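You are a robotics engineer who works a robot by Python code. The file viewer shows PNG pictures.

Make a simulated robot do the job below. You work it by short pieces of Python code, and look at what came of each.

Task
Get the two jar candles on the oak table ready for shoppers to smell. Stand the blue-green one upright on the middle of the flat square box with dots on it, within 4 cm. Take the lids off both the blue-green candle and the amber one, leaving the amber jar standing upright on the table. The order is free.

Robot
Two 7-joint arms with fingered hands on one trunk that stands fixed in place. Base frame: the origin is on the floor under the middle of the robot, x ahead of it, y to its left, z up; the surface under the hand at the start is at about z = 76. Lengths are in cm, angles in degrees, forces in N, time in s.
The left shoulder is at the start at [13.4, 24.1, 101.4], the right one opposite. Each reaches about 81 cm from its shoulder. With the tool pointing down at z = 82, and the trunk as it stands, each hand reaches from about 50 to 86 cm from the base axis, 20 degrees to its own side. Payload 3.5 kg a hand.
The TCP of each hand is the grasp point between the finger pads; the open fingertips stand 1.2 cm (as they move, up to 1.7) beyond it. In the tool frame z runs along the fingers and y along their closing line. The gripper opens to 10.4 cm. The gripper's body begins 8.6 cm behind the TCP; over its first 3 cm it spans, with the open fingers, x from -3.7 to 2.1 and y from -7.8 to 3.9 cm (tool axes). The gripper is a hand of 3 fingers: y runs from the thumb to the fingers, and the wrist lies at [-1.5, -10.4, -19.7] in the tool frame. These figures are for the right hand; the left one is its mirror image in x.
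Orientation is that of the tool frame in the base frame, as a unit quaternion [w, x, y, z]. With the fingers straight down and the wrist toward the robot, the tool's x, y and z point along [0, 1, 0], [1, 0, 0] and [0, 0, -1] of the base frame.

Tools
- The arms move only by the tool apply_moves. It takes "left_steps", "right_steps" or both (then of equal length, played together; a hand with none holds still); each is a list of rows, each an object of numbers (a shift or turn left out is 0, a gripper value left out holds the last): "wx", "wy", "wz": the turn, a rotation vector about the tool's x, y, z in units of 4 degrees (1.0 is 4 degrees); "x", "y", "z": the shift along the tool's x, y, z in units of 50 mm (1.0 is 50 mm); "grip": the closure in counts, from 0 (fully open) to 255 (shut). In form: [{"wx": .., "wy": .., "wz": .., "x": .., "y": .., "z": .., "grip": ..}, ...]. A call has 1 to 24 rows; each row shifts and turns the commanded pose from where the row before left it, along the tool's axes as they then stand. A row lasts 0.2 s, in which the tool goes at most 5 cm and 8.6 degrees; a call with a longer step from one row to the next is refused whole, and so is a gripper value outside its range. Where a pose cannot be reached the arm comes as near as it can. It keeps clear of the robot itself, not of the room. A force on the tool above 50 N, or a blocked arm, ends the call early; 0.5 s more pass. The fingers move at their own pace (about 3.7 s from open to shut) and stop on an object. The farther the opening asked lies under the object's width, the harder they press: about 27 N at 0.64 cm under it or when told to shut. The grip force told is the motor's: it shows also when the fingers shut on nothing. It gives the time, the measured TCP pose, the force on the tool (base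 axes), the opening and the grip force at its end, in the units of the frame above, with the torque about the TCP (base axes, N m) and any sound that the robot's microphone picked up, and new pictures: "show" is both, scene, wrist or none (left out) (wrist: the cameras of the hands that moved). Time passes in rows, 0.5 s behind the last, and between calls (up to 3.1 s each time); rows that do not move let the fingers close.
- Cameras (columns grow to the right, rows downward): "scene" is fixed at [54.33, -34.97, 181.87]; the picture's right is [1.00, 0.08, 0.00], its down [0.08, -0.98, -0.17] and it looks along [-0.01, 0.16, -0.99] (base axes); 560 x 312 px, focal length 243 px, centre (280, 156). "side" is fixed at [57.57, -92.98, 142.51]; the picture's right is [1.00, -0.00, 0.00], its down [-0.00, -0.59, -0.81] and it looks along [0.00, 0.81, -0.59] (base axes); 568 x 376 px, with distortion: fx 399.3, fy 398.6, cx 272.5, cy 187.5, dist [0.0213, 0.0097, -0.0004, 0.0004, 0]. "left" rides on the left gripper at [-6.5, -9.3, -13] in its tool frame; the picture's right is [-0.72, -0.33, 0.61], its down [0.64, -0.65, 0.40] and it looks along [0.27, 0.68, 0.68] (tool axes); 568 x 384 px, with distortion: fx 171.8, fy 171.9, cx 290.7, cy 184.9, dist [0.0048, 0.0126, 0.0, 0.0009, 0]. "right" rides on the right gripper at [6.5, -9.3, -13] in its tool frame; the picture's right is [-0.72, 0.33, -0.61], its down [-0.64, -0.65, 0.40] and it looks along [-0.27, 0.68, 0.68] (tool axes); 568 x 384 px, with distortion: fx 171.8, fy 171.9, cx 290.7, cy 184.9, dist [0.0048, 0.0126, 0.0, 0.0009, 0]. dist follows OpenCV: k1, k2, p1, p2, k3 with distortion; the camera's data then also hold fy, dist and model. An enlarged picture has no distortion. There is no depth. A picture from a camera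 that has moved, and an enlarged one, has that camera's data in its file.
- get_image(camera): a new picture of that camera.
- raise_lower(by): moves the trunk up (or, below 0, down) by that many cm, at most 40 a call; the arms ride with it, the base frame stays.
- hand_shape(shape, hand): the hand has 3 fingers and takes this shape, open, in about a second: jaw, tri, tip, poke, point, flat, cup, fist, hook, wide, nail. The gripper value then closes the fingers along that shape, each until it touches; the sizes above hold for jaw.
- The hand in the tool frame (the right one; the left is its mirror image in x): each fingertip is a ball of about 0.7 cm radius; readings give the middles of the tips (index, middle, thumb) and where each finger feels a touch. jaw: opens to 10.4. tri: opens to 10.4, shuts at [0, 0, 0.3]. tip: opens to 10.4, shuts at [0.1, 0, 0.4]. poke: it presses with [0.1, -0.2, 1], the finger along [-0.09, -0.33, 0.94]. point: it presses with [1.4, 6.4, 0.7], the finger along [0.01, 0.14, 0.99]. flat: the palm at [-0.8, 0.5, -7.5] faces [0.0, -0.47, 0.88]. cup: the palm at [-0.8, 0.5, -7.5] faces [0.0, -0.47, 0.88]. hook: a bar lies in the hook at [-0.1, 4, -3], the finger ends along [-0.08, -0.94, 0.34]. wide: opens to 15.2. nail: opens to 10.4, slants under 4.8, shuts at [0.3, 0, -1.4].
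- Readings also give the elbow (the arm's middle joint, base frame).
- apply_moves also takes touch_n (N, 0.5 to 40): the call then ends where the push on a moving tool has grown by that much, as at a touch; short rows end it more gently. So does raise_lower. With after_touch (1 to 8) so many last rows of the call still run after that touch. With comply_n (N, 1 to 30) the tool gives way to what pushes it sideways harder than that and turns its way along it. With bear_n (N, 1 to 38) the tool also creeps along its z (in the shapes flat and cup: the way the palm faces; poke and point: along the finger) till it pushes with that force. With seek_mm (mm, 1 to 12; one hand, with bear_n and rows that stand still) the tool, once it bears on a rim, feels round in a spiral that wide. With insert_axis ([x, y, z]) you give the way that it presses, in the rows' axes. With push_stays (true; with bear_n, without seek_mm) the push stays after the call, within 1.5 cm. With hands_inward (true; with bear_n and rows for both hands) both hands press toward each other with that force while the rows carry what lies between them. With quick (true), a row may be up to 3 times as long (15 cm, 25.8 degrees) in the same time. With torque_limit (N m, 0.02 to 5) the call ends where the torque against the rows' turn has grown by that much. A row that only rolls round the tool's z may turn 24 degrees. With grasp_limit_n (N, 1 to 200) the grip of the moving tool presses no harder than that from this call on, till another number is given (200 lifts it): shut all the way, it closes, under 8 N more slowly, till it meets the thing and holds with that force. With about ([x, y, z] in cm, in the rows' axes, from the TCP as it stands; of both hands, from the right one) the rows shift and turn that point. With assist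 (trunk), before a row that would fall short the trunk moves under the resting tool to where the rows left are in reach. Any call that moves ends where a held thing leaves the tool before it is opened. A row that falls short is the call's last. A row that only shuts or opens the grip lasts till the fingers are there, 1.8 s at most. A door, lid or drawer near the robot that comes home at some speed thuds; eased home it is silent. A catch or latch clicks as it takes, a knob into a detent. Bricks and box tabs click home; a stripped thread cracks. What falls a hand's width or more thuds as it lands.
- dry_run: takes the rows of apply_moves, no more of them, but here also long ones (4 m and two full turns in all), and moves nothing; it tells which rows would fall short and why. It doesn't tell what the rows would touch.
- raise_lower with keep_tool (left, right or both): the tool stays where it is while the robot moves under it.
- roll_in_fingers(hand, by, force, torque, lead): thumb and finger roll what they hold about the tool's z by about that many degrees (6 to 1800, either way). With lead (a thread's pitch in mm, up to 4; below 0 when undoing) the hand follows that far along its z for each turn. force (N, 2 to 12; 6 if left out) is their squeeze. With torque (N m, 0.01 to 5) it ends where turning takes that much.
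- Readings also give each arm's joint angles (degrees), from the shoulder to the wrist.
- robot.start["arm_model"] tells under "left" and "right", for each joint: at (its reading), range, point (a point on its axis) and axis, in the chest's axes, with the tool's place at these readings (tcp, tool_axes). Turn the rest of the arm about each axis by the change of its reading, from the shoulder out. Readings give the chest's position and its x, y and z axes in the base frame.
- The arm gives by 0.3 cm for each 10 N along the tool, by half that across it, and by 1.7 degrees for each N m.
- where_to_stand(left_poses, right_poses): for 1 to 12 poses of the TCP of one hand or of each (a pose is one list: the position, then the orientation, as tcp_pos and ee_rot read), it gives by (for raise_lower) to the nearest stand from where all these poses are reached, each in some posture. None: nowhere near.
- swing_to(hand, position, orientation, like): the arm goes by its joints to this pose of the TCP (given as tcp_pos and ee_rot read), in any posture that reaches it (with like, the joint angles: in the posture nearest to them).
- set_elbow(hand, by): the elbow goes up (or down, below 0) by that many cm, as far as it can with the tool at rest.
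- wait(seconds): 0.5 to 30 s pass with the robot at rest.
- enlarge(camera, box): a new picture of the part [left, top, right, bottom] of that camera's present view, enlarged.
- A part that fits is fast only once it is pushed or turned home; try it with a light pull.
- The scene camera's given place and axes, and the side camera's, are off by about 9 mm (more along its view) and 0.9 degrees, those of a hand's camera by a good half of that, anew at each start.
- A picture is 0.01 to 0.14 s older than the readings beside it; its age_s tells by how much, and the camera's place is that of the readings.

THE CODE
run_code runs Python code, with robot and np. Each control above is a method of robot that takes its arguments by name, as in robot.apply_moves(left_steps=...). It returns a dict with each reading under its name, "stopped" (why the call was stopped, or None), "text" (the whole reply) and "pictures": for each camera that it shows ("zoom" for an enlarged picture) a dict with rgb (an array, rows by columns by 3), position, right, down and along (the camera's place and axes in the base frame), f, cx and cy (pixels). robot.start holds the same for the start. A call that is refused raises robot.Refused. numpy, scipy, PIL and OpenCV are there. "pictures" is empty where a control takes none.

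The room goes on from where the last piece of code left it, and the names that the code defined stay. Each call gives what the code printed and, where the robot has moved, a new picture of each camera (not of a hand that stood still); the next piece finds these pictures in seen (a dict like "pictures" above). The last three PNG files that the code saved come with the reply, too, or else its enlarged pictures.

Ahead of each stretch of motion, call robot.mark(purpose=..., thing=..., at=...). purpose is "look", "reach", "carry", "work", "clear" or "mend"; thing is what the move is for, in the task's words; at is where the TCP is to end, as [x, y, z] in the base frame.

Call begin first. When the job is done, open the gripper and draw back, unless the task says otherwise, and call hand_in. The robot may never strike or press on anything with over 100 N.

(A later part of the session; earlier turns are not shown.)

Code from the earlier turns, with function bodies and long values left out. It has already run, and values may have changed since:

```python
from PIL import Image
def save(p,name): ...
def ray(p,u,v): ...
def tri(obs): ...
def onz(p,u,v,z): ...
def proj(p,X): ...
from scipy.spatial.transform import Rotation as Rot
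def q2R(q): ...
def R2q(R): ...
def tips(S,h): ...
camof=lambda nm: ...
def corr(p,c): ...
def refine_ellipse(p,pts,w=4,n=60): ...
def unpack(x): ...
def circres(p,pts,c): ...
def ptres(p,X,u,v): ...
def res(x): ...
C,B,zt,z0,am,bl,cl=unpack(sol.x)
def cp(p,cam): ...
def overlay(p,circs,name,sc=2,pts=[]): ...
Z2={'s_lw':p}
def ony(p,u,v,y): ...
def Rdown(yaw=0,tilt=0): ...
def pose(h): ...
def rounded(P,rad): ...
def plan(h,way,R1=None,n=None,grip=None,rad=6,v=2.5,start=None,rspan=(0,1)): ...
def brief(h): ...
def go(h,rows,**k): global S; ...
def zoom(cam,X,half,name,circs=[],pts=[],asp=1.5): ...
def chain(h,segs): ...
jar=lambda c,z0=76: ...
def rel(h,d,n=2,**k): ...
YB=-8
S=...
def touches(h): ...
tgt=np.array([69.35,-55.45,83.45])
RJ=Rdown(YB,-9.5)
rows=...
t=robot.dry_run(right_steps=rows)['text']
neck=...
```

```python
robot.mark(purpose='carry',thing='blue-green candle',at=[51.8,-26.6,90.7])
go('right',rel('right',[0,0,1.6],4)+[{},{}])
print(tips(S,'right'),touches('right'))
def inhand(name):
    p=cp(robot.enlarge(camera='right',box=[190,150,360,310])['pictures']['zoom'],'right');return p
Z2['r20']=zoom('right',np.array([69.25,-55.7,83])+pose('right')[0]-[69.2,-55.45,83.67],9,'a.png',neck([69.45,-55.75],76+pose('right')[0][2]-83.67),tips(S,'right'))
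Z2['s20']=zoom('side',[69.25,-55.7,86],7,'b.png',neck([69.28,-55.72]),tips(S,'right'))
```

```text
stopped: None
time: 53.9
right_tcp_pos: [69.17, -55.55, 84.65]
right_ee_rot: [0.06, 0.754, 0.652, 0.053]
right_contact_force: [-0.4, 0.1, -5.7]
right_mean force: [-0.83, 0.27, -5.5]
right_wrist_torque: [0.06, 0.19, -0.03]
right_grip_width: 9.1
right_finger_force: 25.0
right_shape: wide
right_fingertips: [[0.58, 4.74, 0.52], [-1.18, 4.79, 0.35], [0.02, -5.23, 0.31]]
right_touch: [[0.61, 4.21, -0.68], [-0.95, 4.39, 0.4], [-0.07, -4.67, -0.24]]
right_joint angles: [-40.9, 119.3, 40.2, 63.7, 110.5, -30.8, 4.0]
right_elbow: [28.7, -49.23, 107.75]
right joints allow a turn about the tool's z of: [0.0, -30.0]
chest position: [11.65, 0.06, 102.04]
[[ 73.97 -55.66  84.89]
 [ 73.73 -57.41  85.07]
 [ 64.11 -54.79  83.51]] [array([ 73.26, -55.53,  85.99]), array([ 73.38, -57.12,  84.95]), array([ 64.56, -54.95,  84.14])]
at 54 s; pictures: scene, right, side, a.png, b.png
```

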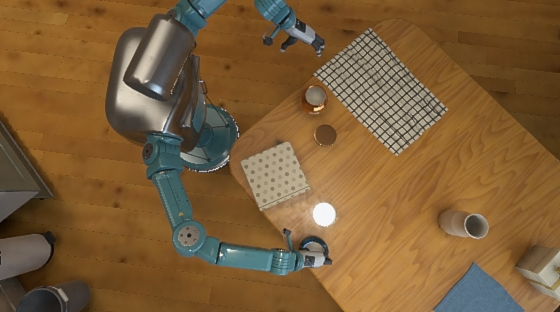

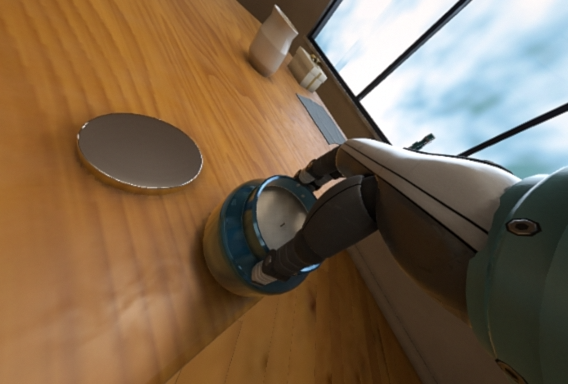

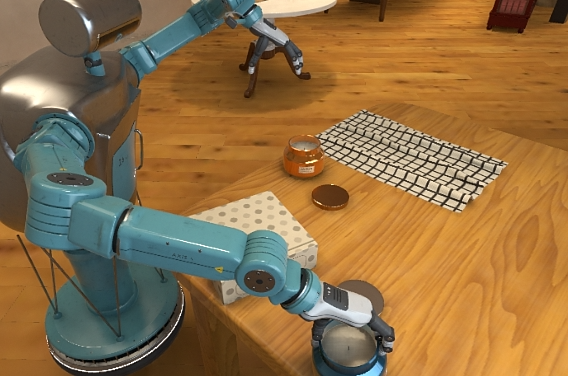

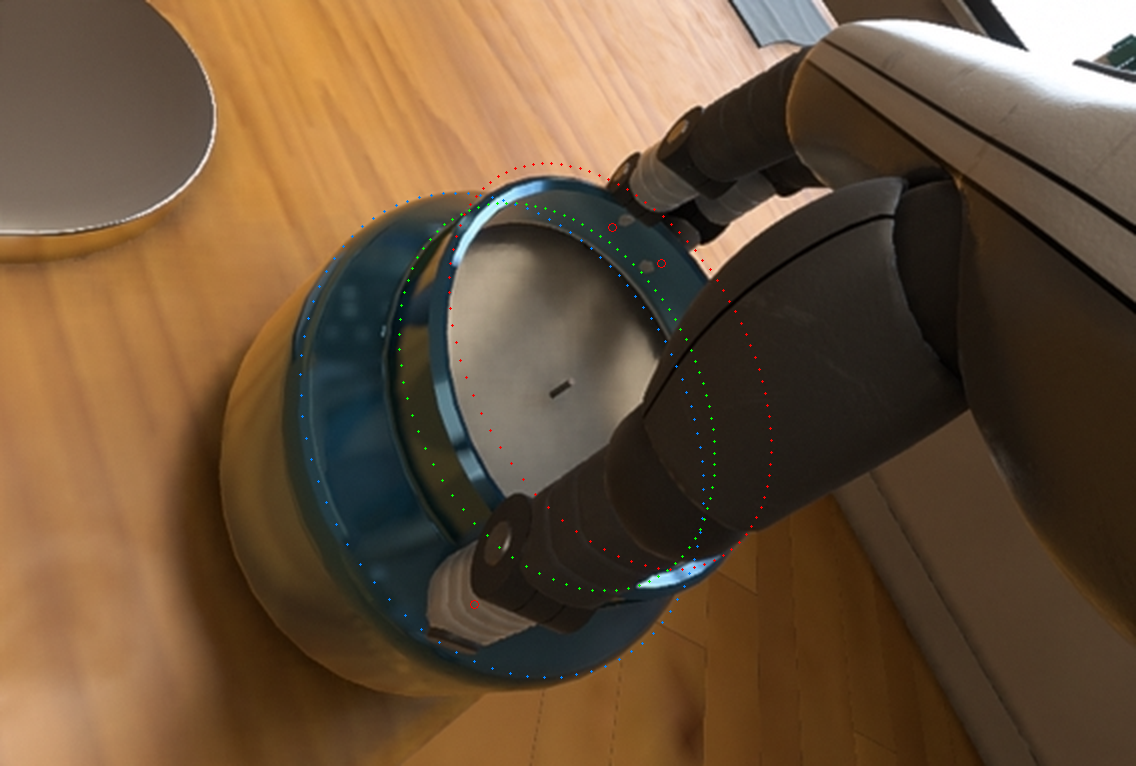

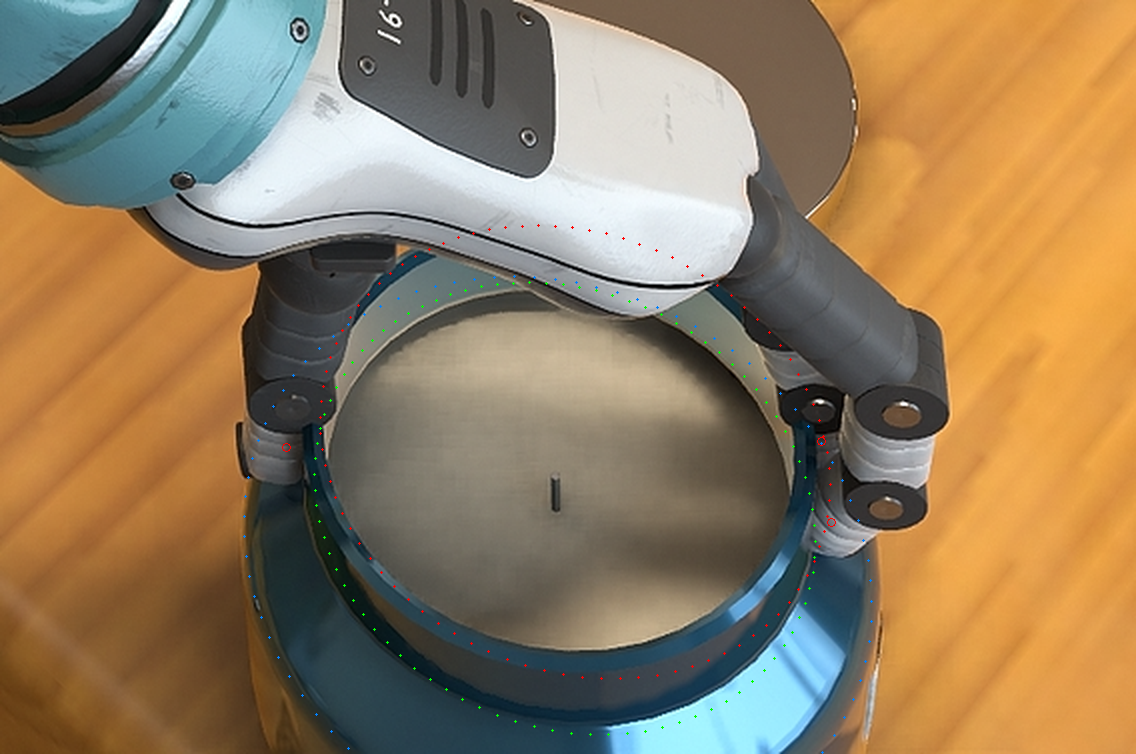

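```python
p0,R0=pose('right')
go('right',plan('right',[p0+[0,0,1.4]],R0@Rot.from_euler('x',4,degrees=True).as_matrix(),n=4)+[{},{}])
print(tips(S,'right'),touches('right'))
Z2['r21']=zoom('right',[69.25,-55.7,84.5],9,'a.png',neck([69.3,-55.75],77.6),tips(S,'right'))
Z2['s21']=zoom('side',[69.25,-55.7,86],7,'b.png',neck([69.1,-55.72],77.6),tips(S,'right'))
```

```text
stopped: None
time: 55.4
right_tcp_pos: [69.21, -55.47, 86.21]
right_ee_rot: [0.038, 0.755, 0.654, 0.031]
right_contact_force: [0.2, 0.0, -7.9]
right_mean force: [0.14, 0.1, -7.52]
right_wrist_torque: [0.04, 0.02, -0.04]
right_grip_width: 9.22
right_finger_force: 25.2
right_shape: wide
right_fingertips: [[0.55, 4.97, 0.56], [-1.07, 4.79, 0.51], [-0.05, -5.27, 0.39]]
right_touch: [[0.63, 4.4, -0.66], [-1.0, 4.38, 0.5], [-0.08, -4.63, -0.37]]
right_joint angles: [-41.0, 121.8, 42.2, 58.9, 114.1, -37.8, 0.4]
right_elbow: [29.49, -48.6, 108.25]
right joints allow a turn about the tool's z of: [80.0, -30.0]
chest position: [11.65, 0.06, 102.04]
[[ 74.24 -55.64  86.14]
 [ 73.82 -57.22  86.17]
 [ 64.05 -54.78  85.31]] [array([ 73.57, -55.46,  87.3 ]), array([ 73.43, -57.09,  86.14]), array([ 64.6 , -54.89,  86.13])]
at 55 s; pictures: scene, right, side, a.png, b.png
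```

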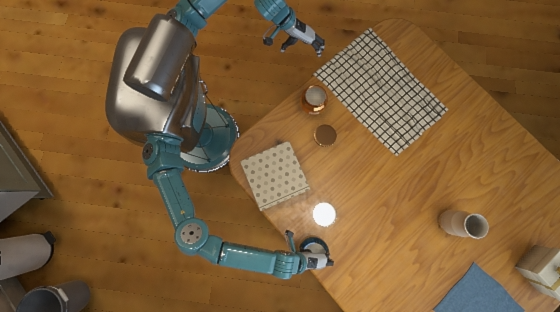

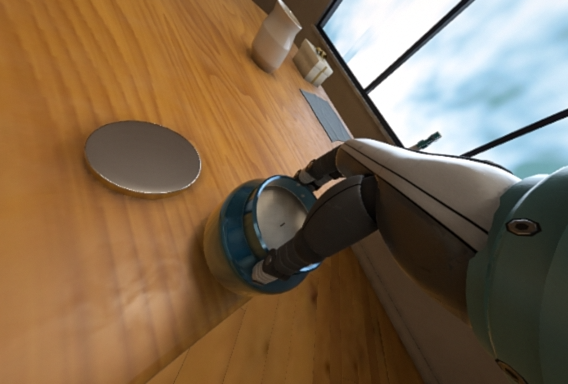

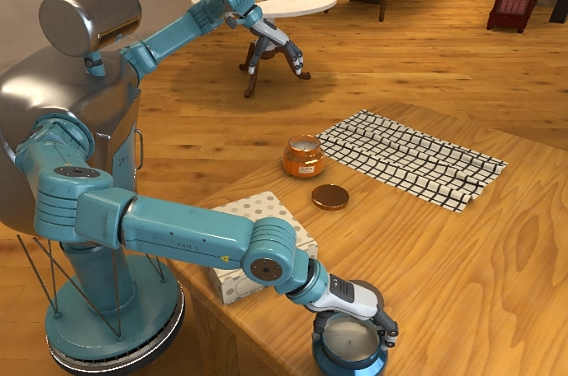

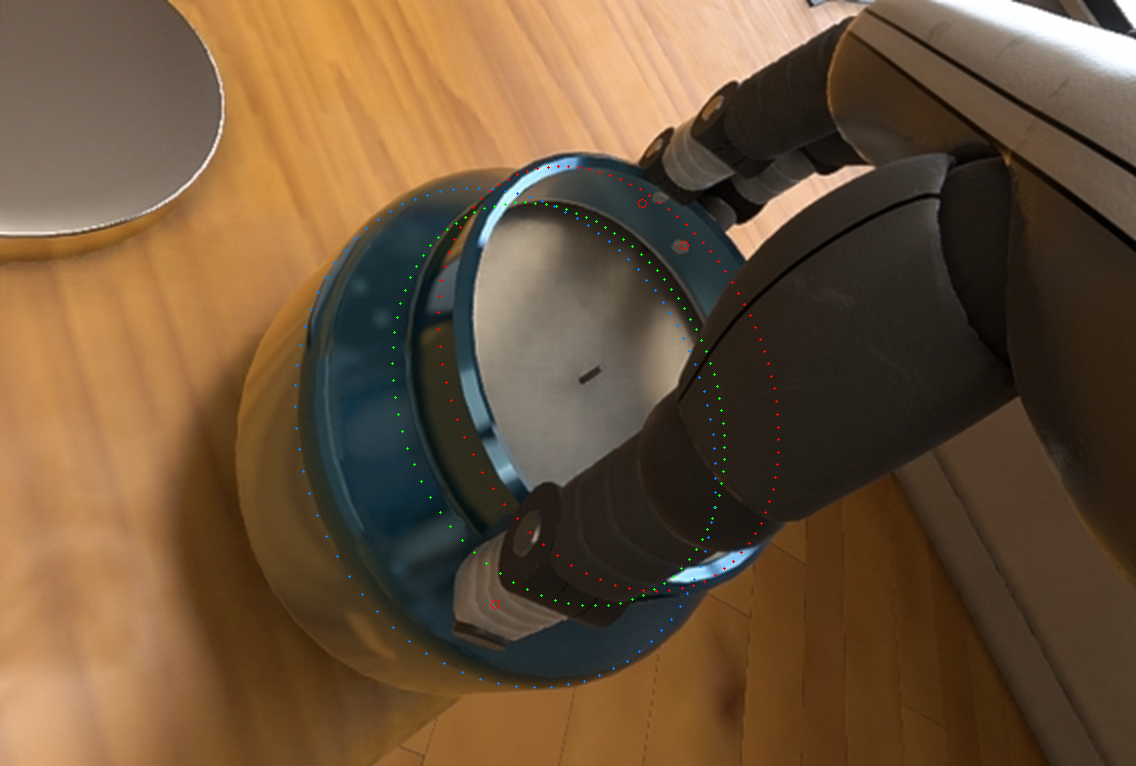

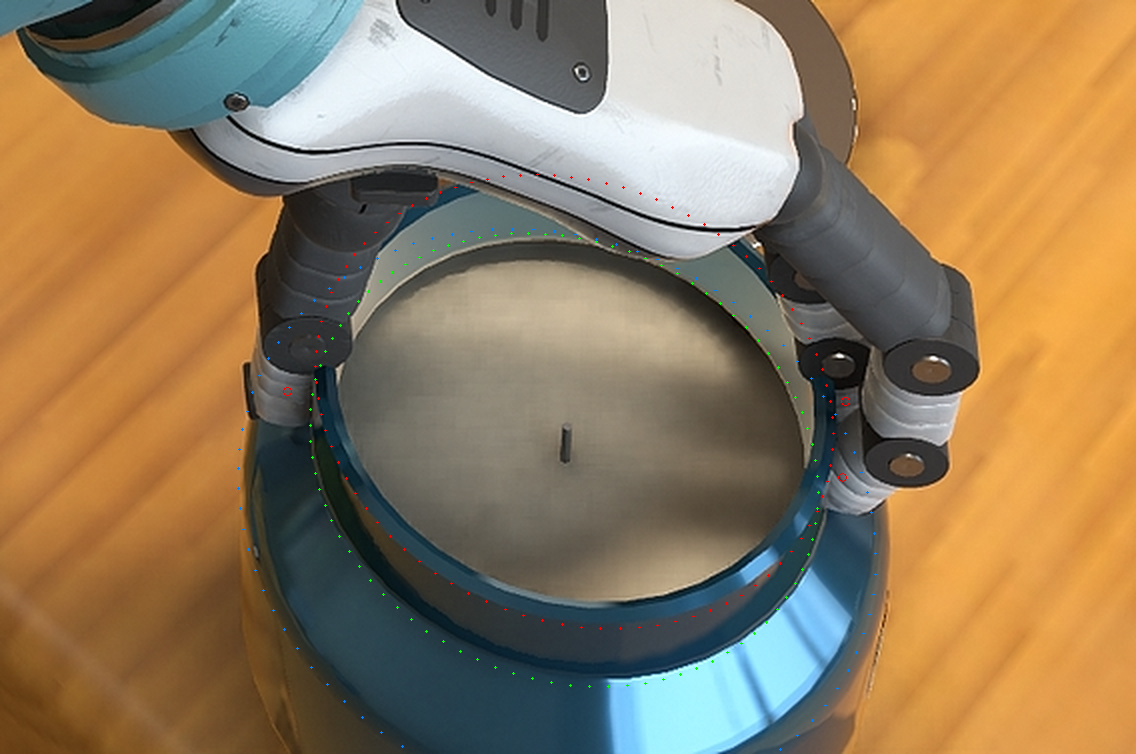

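```python
h0=inhand('')
rows=plan('right',[[66.5,-51,93.8],[51.8,-26.55,93.8],[51.8,-26.55,92.1]],rad=5,n=20)
t=robot.dry_run(right_steps=rows)['text'];print(t)
if t.startswith('every'):
    go('right',rows)
    print(tips(S,'right'),touches('right'))
    h1=inhand('');Image.fromarray(np.hstack([h0['rgb'],h1['rgb']])).save('a.png')
    Z2['s22']=zoom('side',[51.8,-26.8,86],11,'b.png',neck([51.8,-26.8],83.9)+[(51.8,-26.8,83,5)])
    Z2['l22']=zoom('left',[51.8,-26.8,86],14,'c.png',neck([51.8,-26.8],83.9)+[(51.8,-26.8,83,5)]) if 0 else None
```

```text
every row is in reach
right fingertips at the last pose, as now bent (base frame): [[56.8, -26.6, 92.1], [56.4, -28.3, 92.2], [46.6, -25.8, 91.4]]
stopped: None
time: 59.8
right_tcp_pos: [51.87, -26.41, 92.22]
right_ee_rot: [0.035, 0.755, 0.654, 0.029]
right_contact_force: [0.0, -0.1, -7.3]
right_wrist_torque: [0.04, -0.02, 0.01]
right_grip_width: 9.23
right_finger_force: 25.2
right_shape: wide
right_fingertips: [[0.55, 4.97, 0.56], [-1.07, 4.79, 0.51], [-0.05, -5.31, 0.34]]
right_touch: [[0.51, 4.46, -0.73], [-1.0, 4.32, 0.56], [-0.09, -4.73, -0.34]]
right_joint angles: [-0.8, 128.6, 30.5, 134.4, 75.0, -57.6, 85.2]
right_elbow: [22.62, -46.57, 119.79]
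right joints allow a turn about the tool's z of: [100.0, -200.0]
chest position: [11.63, 0.07, 102.1]
[[ 56.9  -26.58  92.11]
 [ 56.48 -28.16  92.15]
 [ 46.66 -25.71  91.4 ]] [array([ 56.27, -26.53,  93.35]), array([ 56.04, -28.02,  92.06]), array([ 47.16, -25.82,  92.13])]
at 60 s; pictures: scene, right, side, a.png, b.png
```

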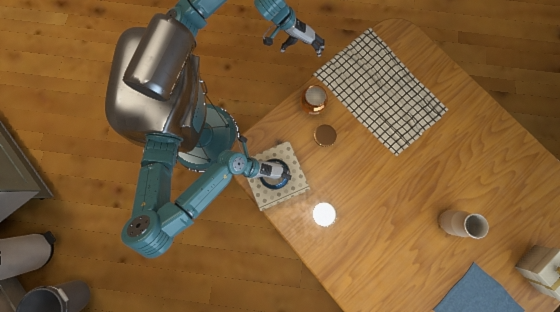

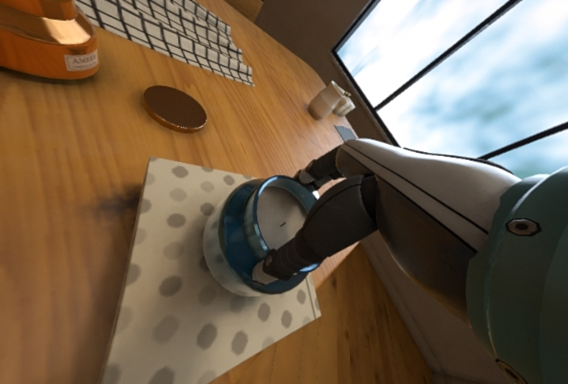

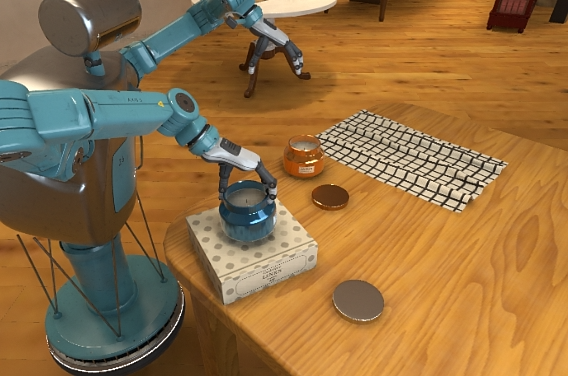

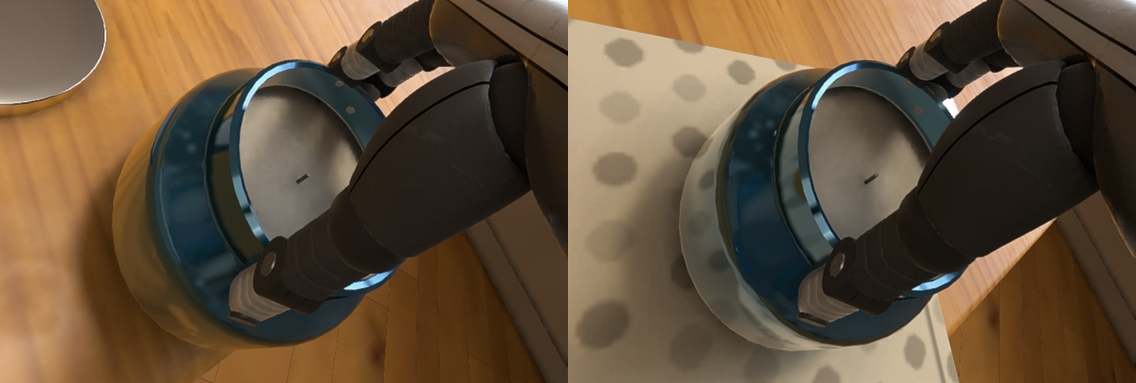

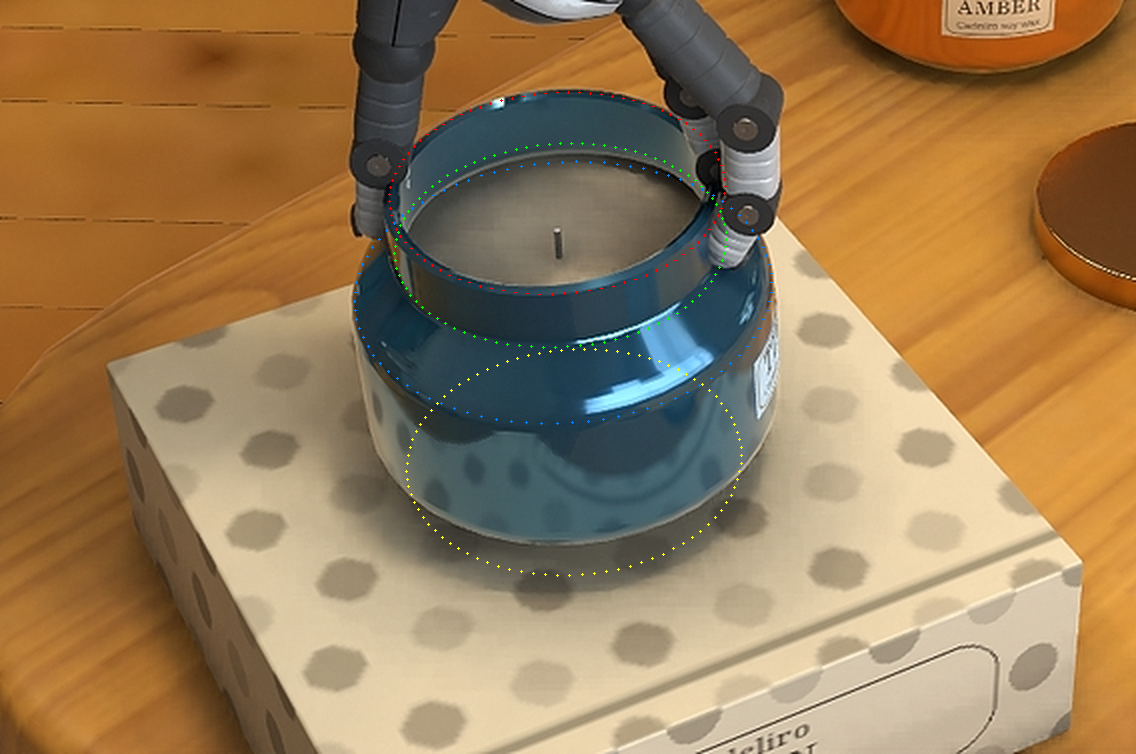

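```python
p0,R0=pose('right')
go('right',plan('right',[p0+[0,-.05,-1.7]],R0@Rot.from_euler('x',1.5,degrees=True).as_matrix(),n=8,rspan=(0,.5)),touch_n=6)
Z2['s23']=zoom('side',[51.8,-26.8,86],11,'b.png',neck([51.8,-26.8],83)+[(51.8,-26.8,83,5)])
```

```text
stopped: stopped in row 7 (right hand): the force on the tool changed by as much as was asked; the commanded pose now lies on the row's line, as far along as the tool got
time: 61.7
right_tcp_pos: [51.8, -26.56, 91.13]
right_ee_rot: [0.028, 0.755, 0.654, 0.02]
right_contact_force: [0.5, -0.2, -6.0]
right_wrist_torque: [0.02, 0.08, -0.02]
right_grip_width: 9.23
right_finger_force: 25.3
right_shape: wide
right_fingertips: [[0.55, 4.97, 0.56], [-1.07, 4.79, 0.51], [-0.05, -5.31, 0.34]]
right_touch: [[0.46, 4.27, -0.62], [-1.04, 4.45, 0.54], [-0.09, -4.63, -0.41]]
right_joint angles: [-2.3, 128.9, 30.1, 134.2, 74.7, -57.1, 85.4]
right_elbow: [23.07, -46.67, 119.14]
right joints allow a turn about the tool's z of: [100.0, -200.0]
chest position: [11.61, 0.08, 102.1]
stopped in row 7 (right hand): the force on the tool changed by as much as was asked; the commanded pose now lies on the row's line, as far along as the tool got
at 62 s; pictures: scene, right, side, b.png
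```

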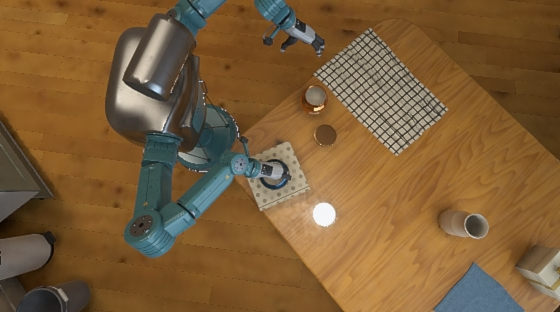

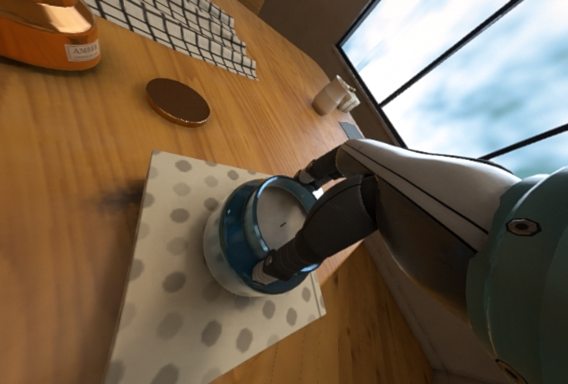

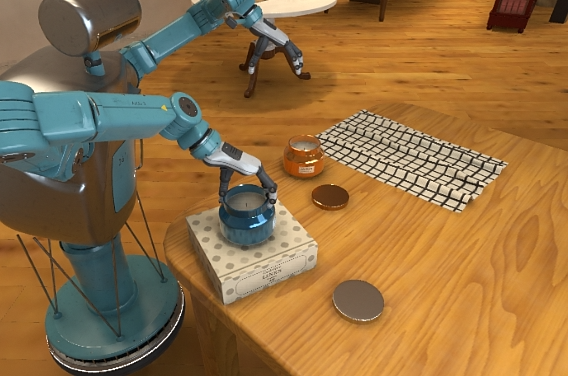

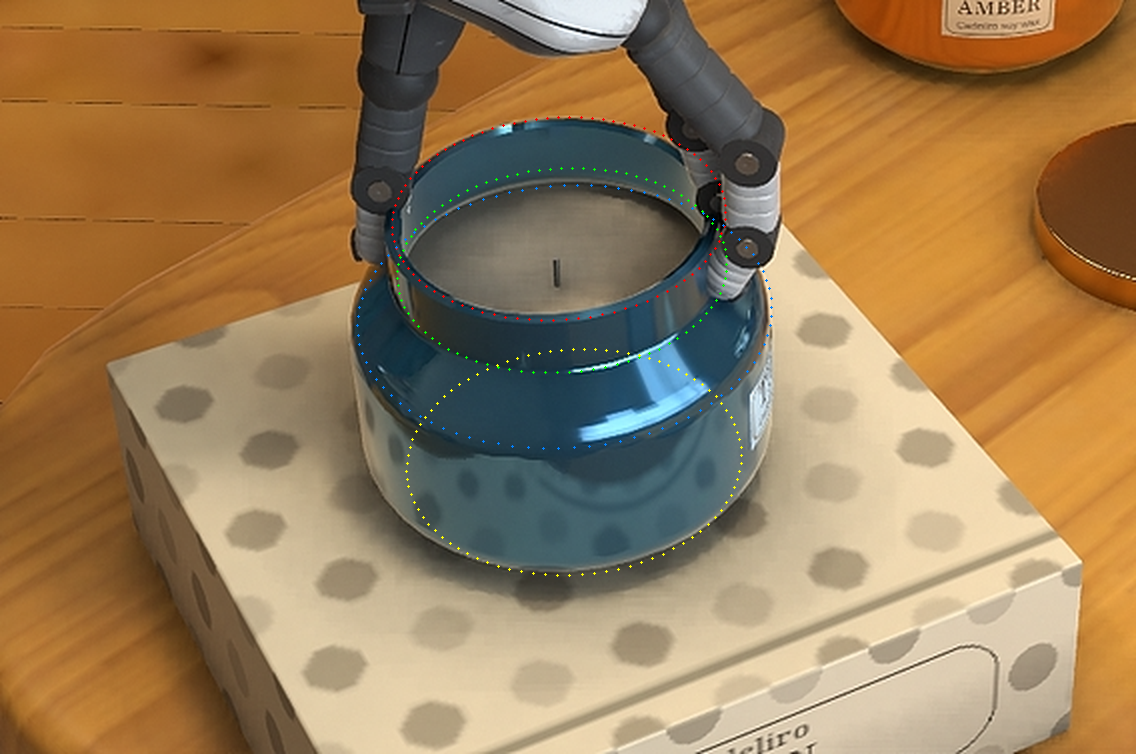

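```python
go('right',rel('right',[0,0,-.2],1))
robot.mark(purpose='clear',thing='blue-green candle',at=[44,-40,105])
go('right',[dict(grip=45)])
p0,R0=pose('right')
rows=plan('right',[[p0[0],p0[1],100],[44,-40,105]],Rdown(-8,0),rad=5,v=2.8,grip=0,rspan=(.3,1))
t=robot.dry_run(right_steps=rows)['text'];print(t)
if t.startswith('every') and 'right_touch' not in S:
    go('right',rows)
Z2['s24']=zoom('side',[51.8,-26.8,84],14,'a.png',neck([51.8,-26.8],83))
Z2['c24']=zoom('scene',[51.8,-26.8,84],17,'b.png',neck([51.8,-26.8],83),[np.r_[B[k],83] for k in 'ABCD'])
Z2['s25']=zoom('side',[69,1,80],12,'c.png',neck([66.35,8.08]))
```

```text
stopped: None
time: 62.0
right_tcp_pos: [51.83, -26.55, 91.09]
right_ee_rot: [0.028, 0.755, 0.654, 0.021]
right_contact_force: [-0.2, -0.1, -1.5]
right_wrist_torque: [0.0, 0.26, -0.01]
right_grip_width: 9.22
right_finger_force: 24.5
right_shape: wide
right_fingertips: [[0.55, 4.97, 0.56], [-1.07, 4.79, 0.51], [-0.05, -5.31, 0.34]]
right_touch: [[0.5, 4.32, -0.58], [-1.03, 4.37, 0.53], [-0.05, -4.68, -0.33]]
right_joint angles: [-2.5, 128.9, 30.0, 134.1, 74.5, -57.0, 85.5]
right_elbow: [23.07, -46.67, 119.14]
right joints allow a turn about the tool's z of: [100.0, -200.0]
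chest position: [11.61, 0.12, 102.12]
stopped: None
time: 64.5
right_tcp_pos: [51.83, -26.57, 91.11]
right_ee_rot: [0.026, 0.756, 0.654, 0.02]
right_contact_force: [0.6, 0.9, -0.7]
right_mean force: [0.33, -0.01, -0.83]
right_wrist_torque: [0.01, -0.02, 0.0]
right_grip_width: 12.4
right_finger_force: 0.1
right_shape: wide
right_fingertips: [[0.58, 6.9, -0.29], [-1.09, 6.99, -0.24], [-0.05, -7.02, -0.42]]
right_joint angles: [-2.5, 129.0, 30.0, 133.9, 74.9, -56.9, 85.2]
right_elbow: [23.07, -46.67, 119.14]
right joints allow a turn about the tool's z of: [100.0, -200.0]
chest position: [11.6, 0.12, 102.12]
every row is in reach
right fingertips at the last pose, as now bent (base frame): [[50.9, -40.3, 105.2], [50.7, -42.0, 105.1], [37.0, -39.0, 105.3]]
stopped: None
time: 67.2
right_tcp_pos: [44.01, -40.04, 104.83]
right_ee_rot: [0.002, 0.753, 0.658, 0.003]
right_contact_force: [-0.4, -0.1, 1.1]
right_wrist_torque: [0.02, -0.03, -0.01]
right_grip_width: 15.18
right_finger_force: 0.0
right_shape: wide
right_fingertips: [[0.64, 8.27, -1.57], [-1.04, 8.33, -1.26], [0.01, -8.24, -1.54]]
right_joint angles: [36.3, 102.4, 25.2, 119.0, 99.0, -91.5, 39.9]
right_elbow: [13.73, -53.21, 109.39]
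right joints allow a turn about the tool's z of: [120.0, -130.0]
chest position: [11.6, 0.12, 102.12]
at 67 s; pictures: scene, right, side, a.png, b.png, c.png
```

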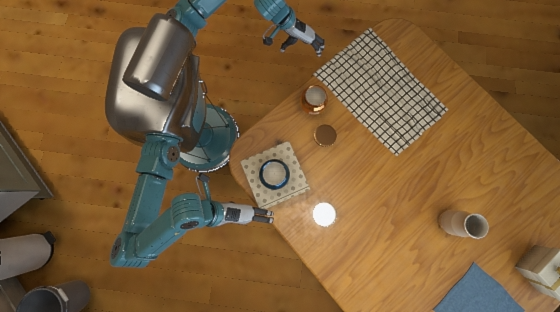

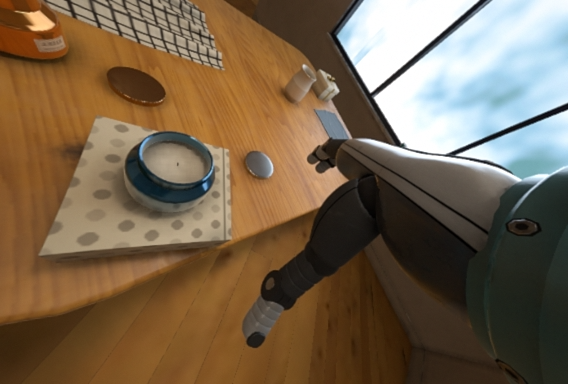

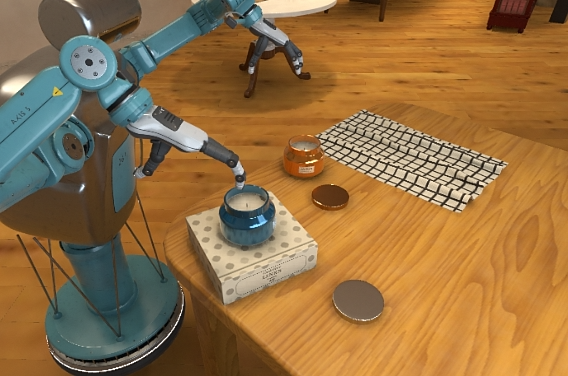

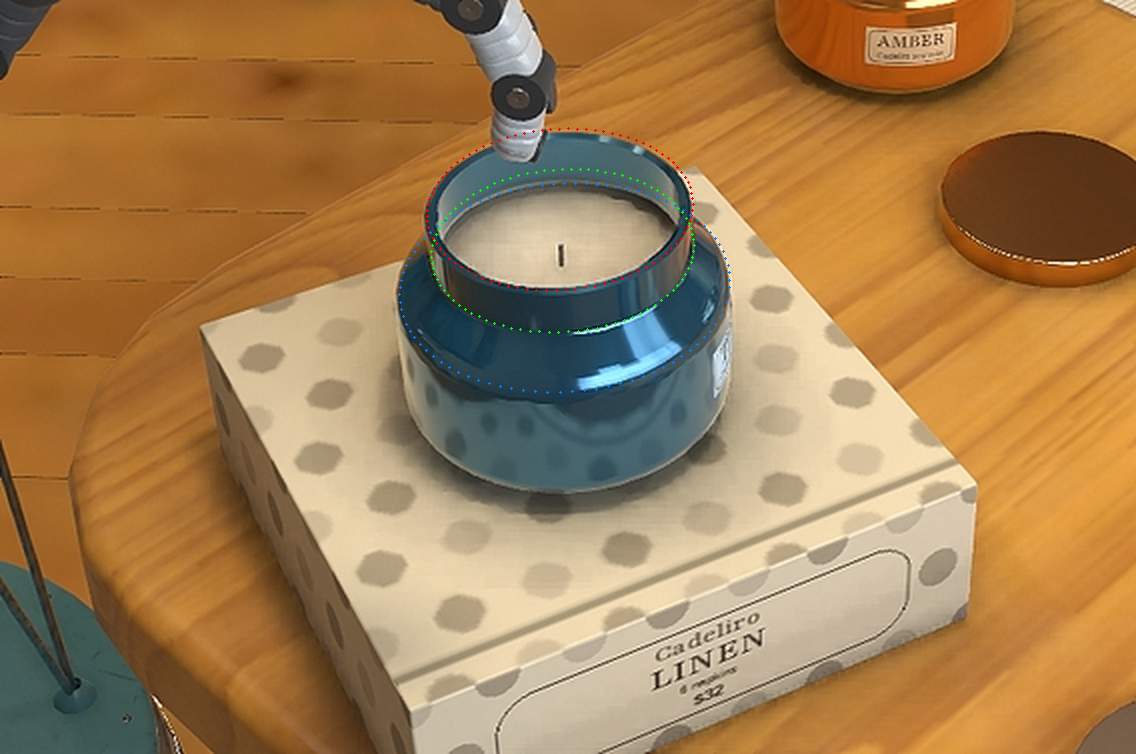

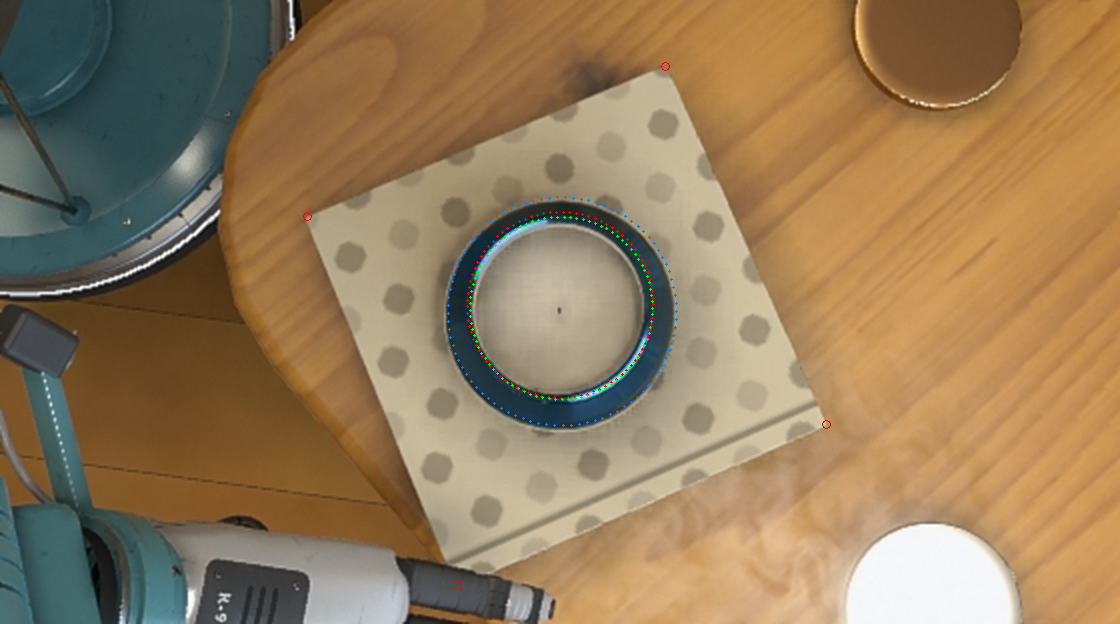

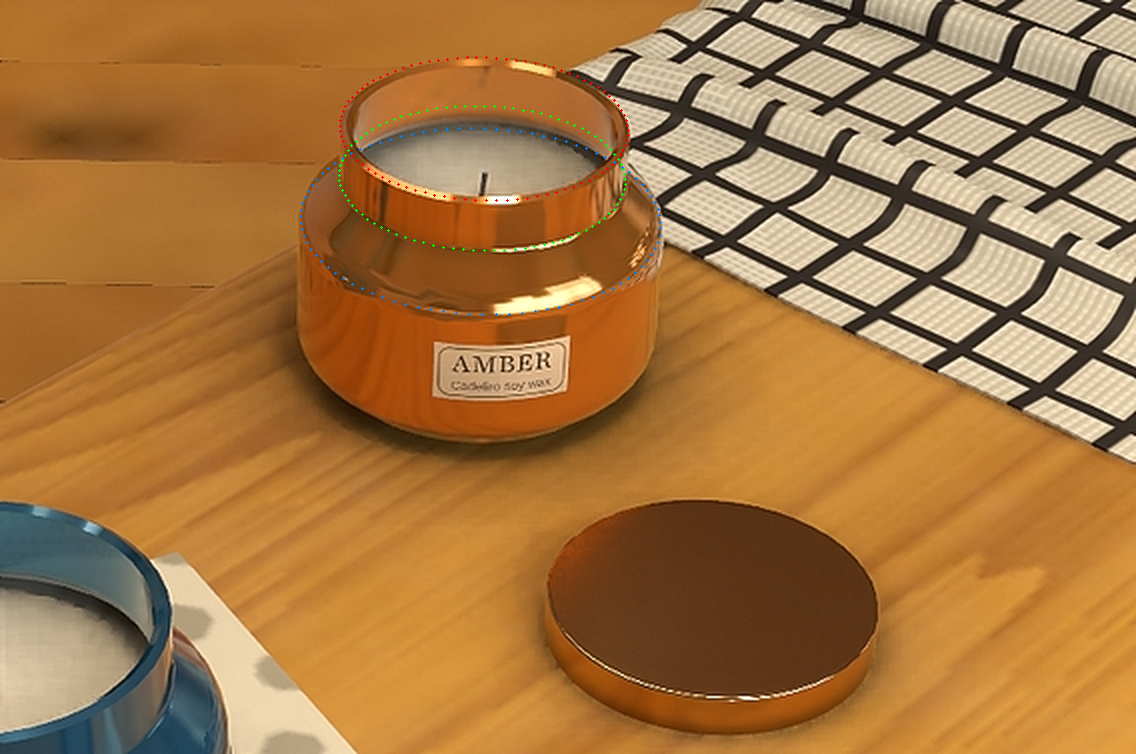

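Request:
hand_in()

```text
Handed in.
```

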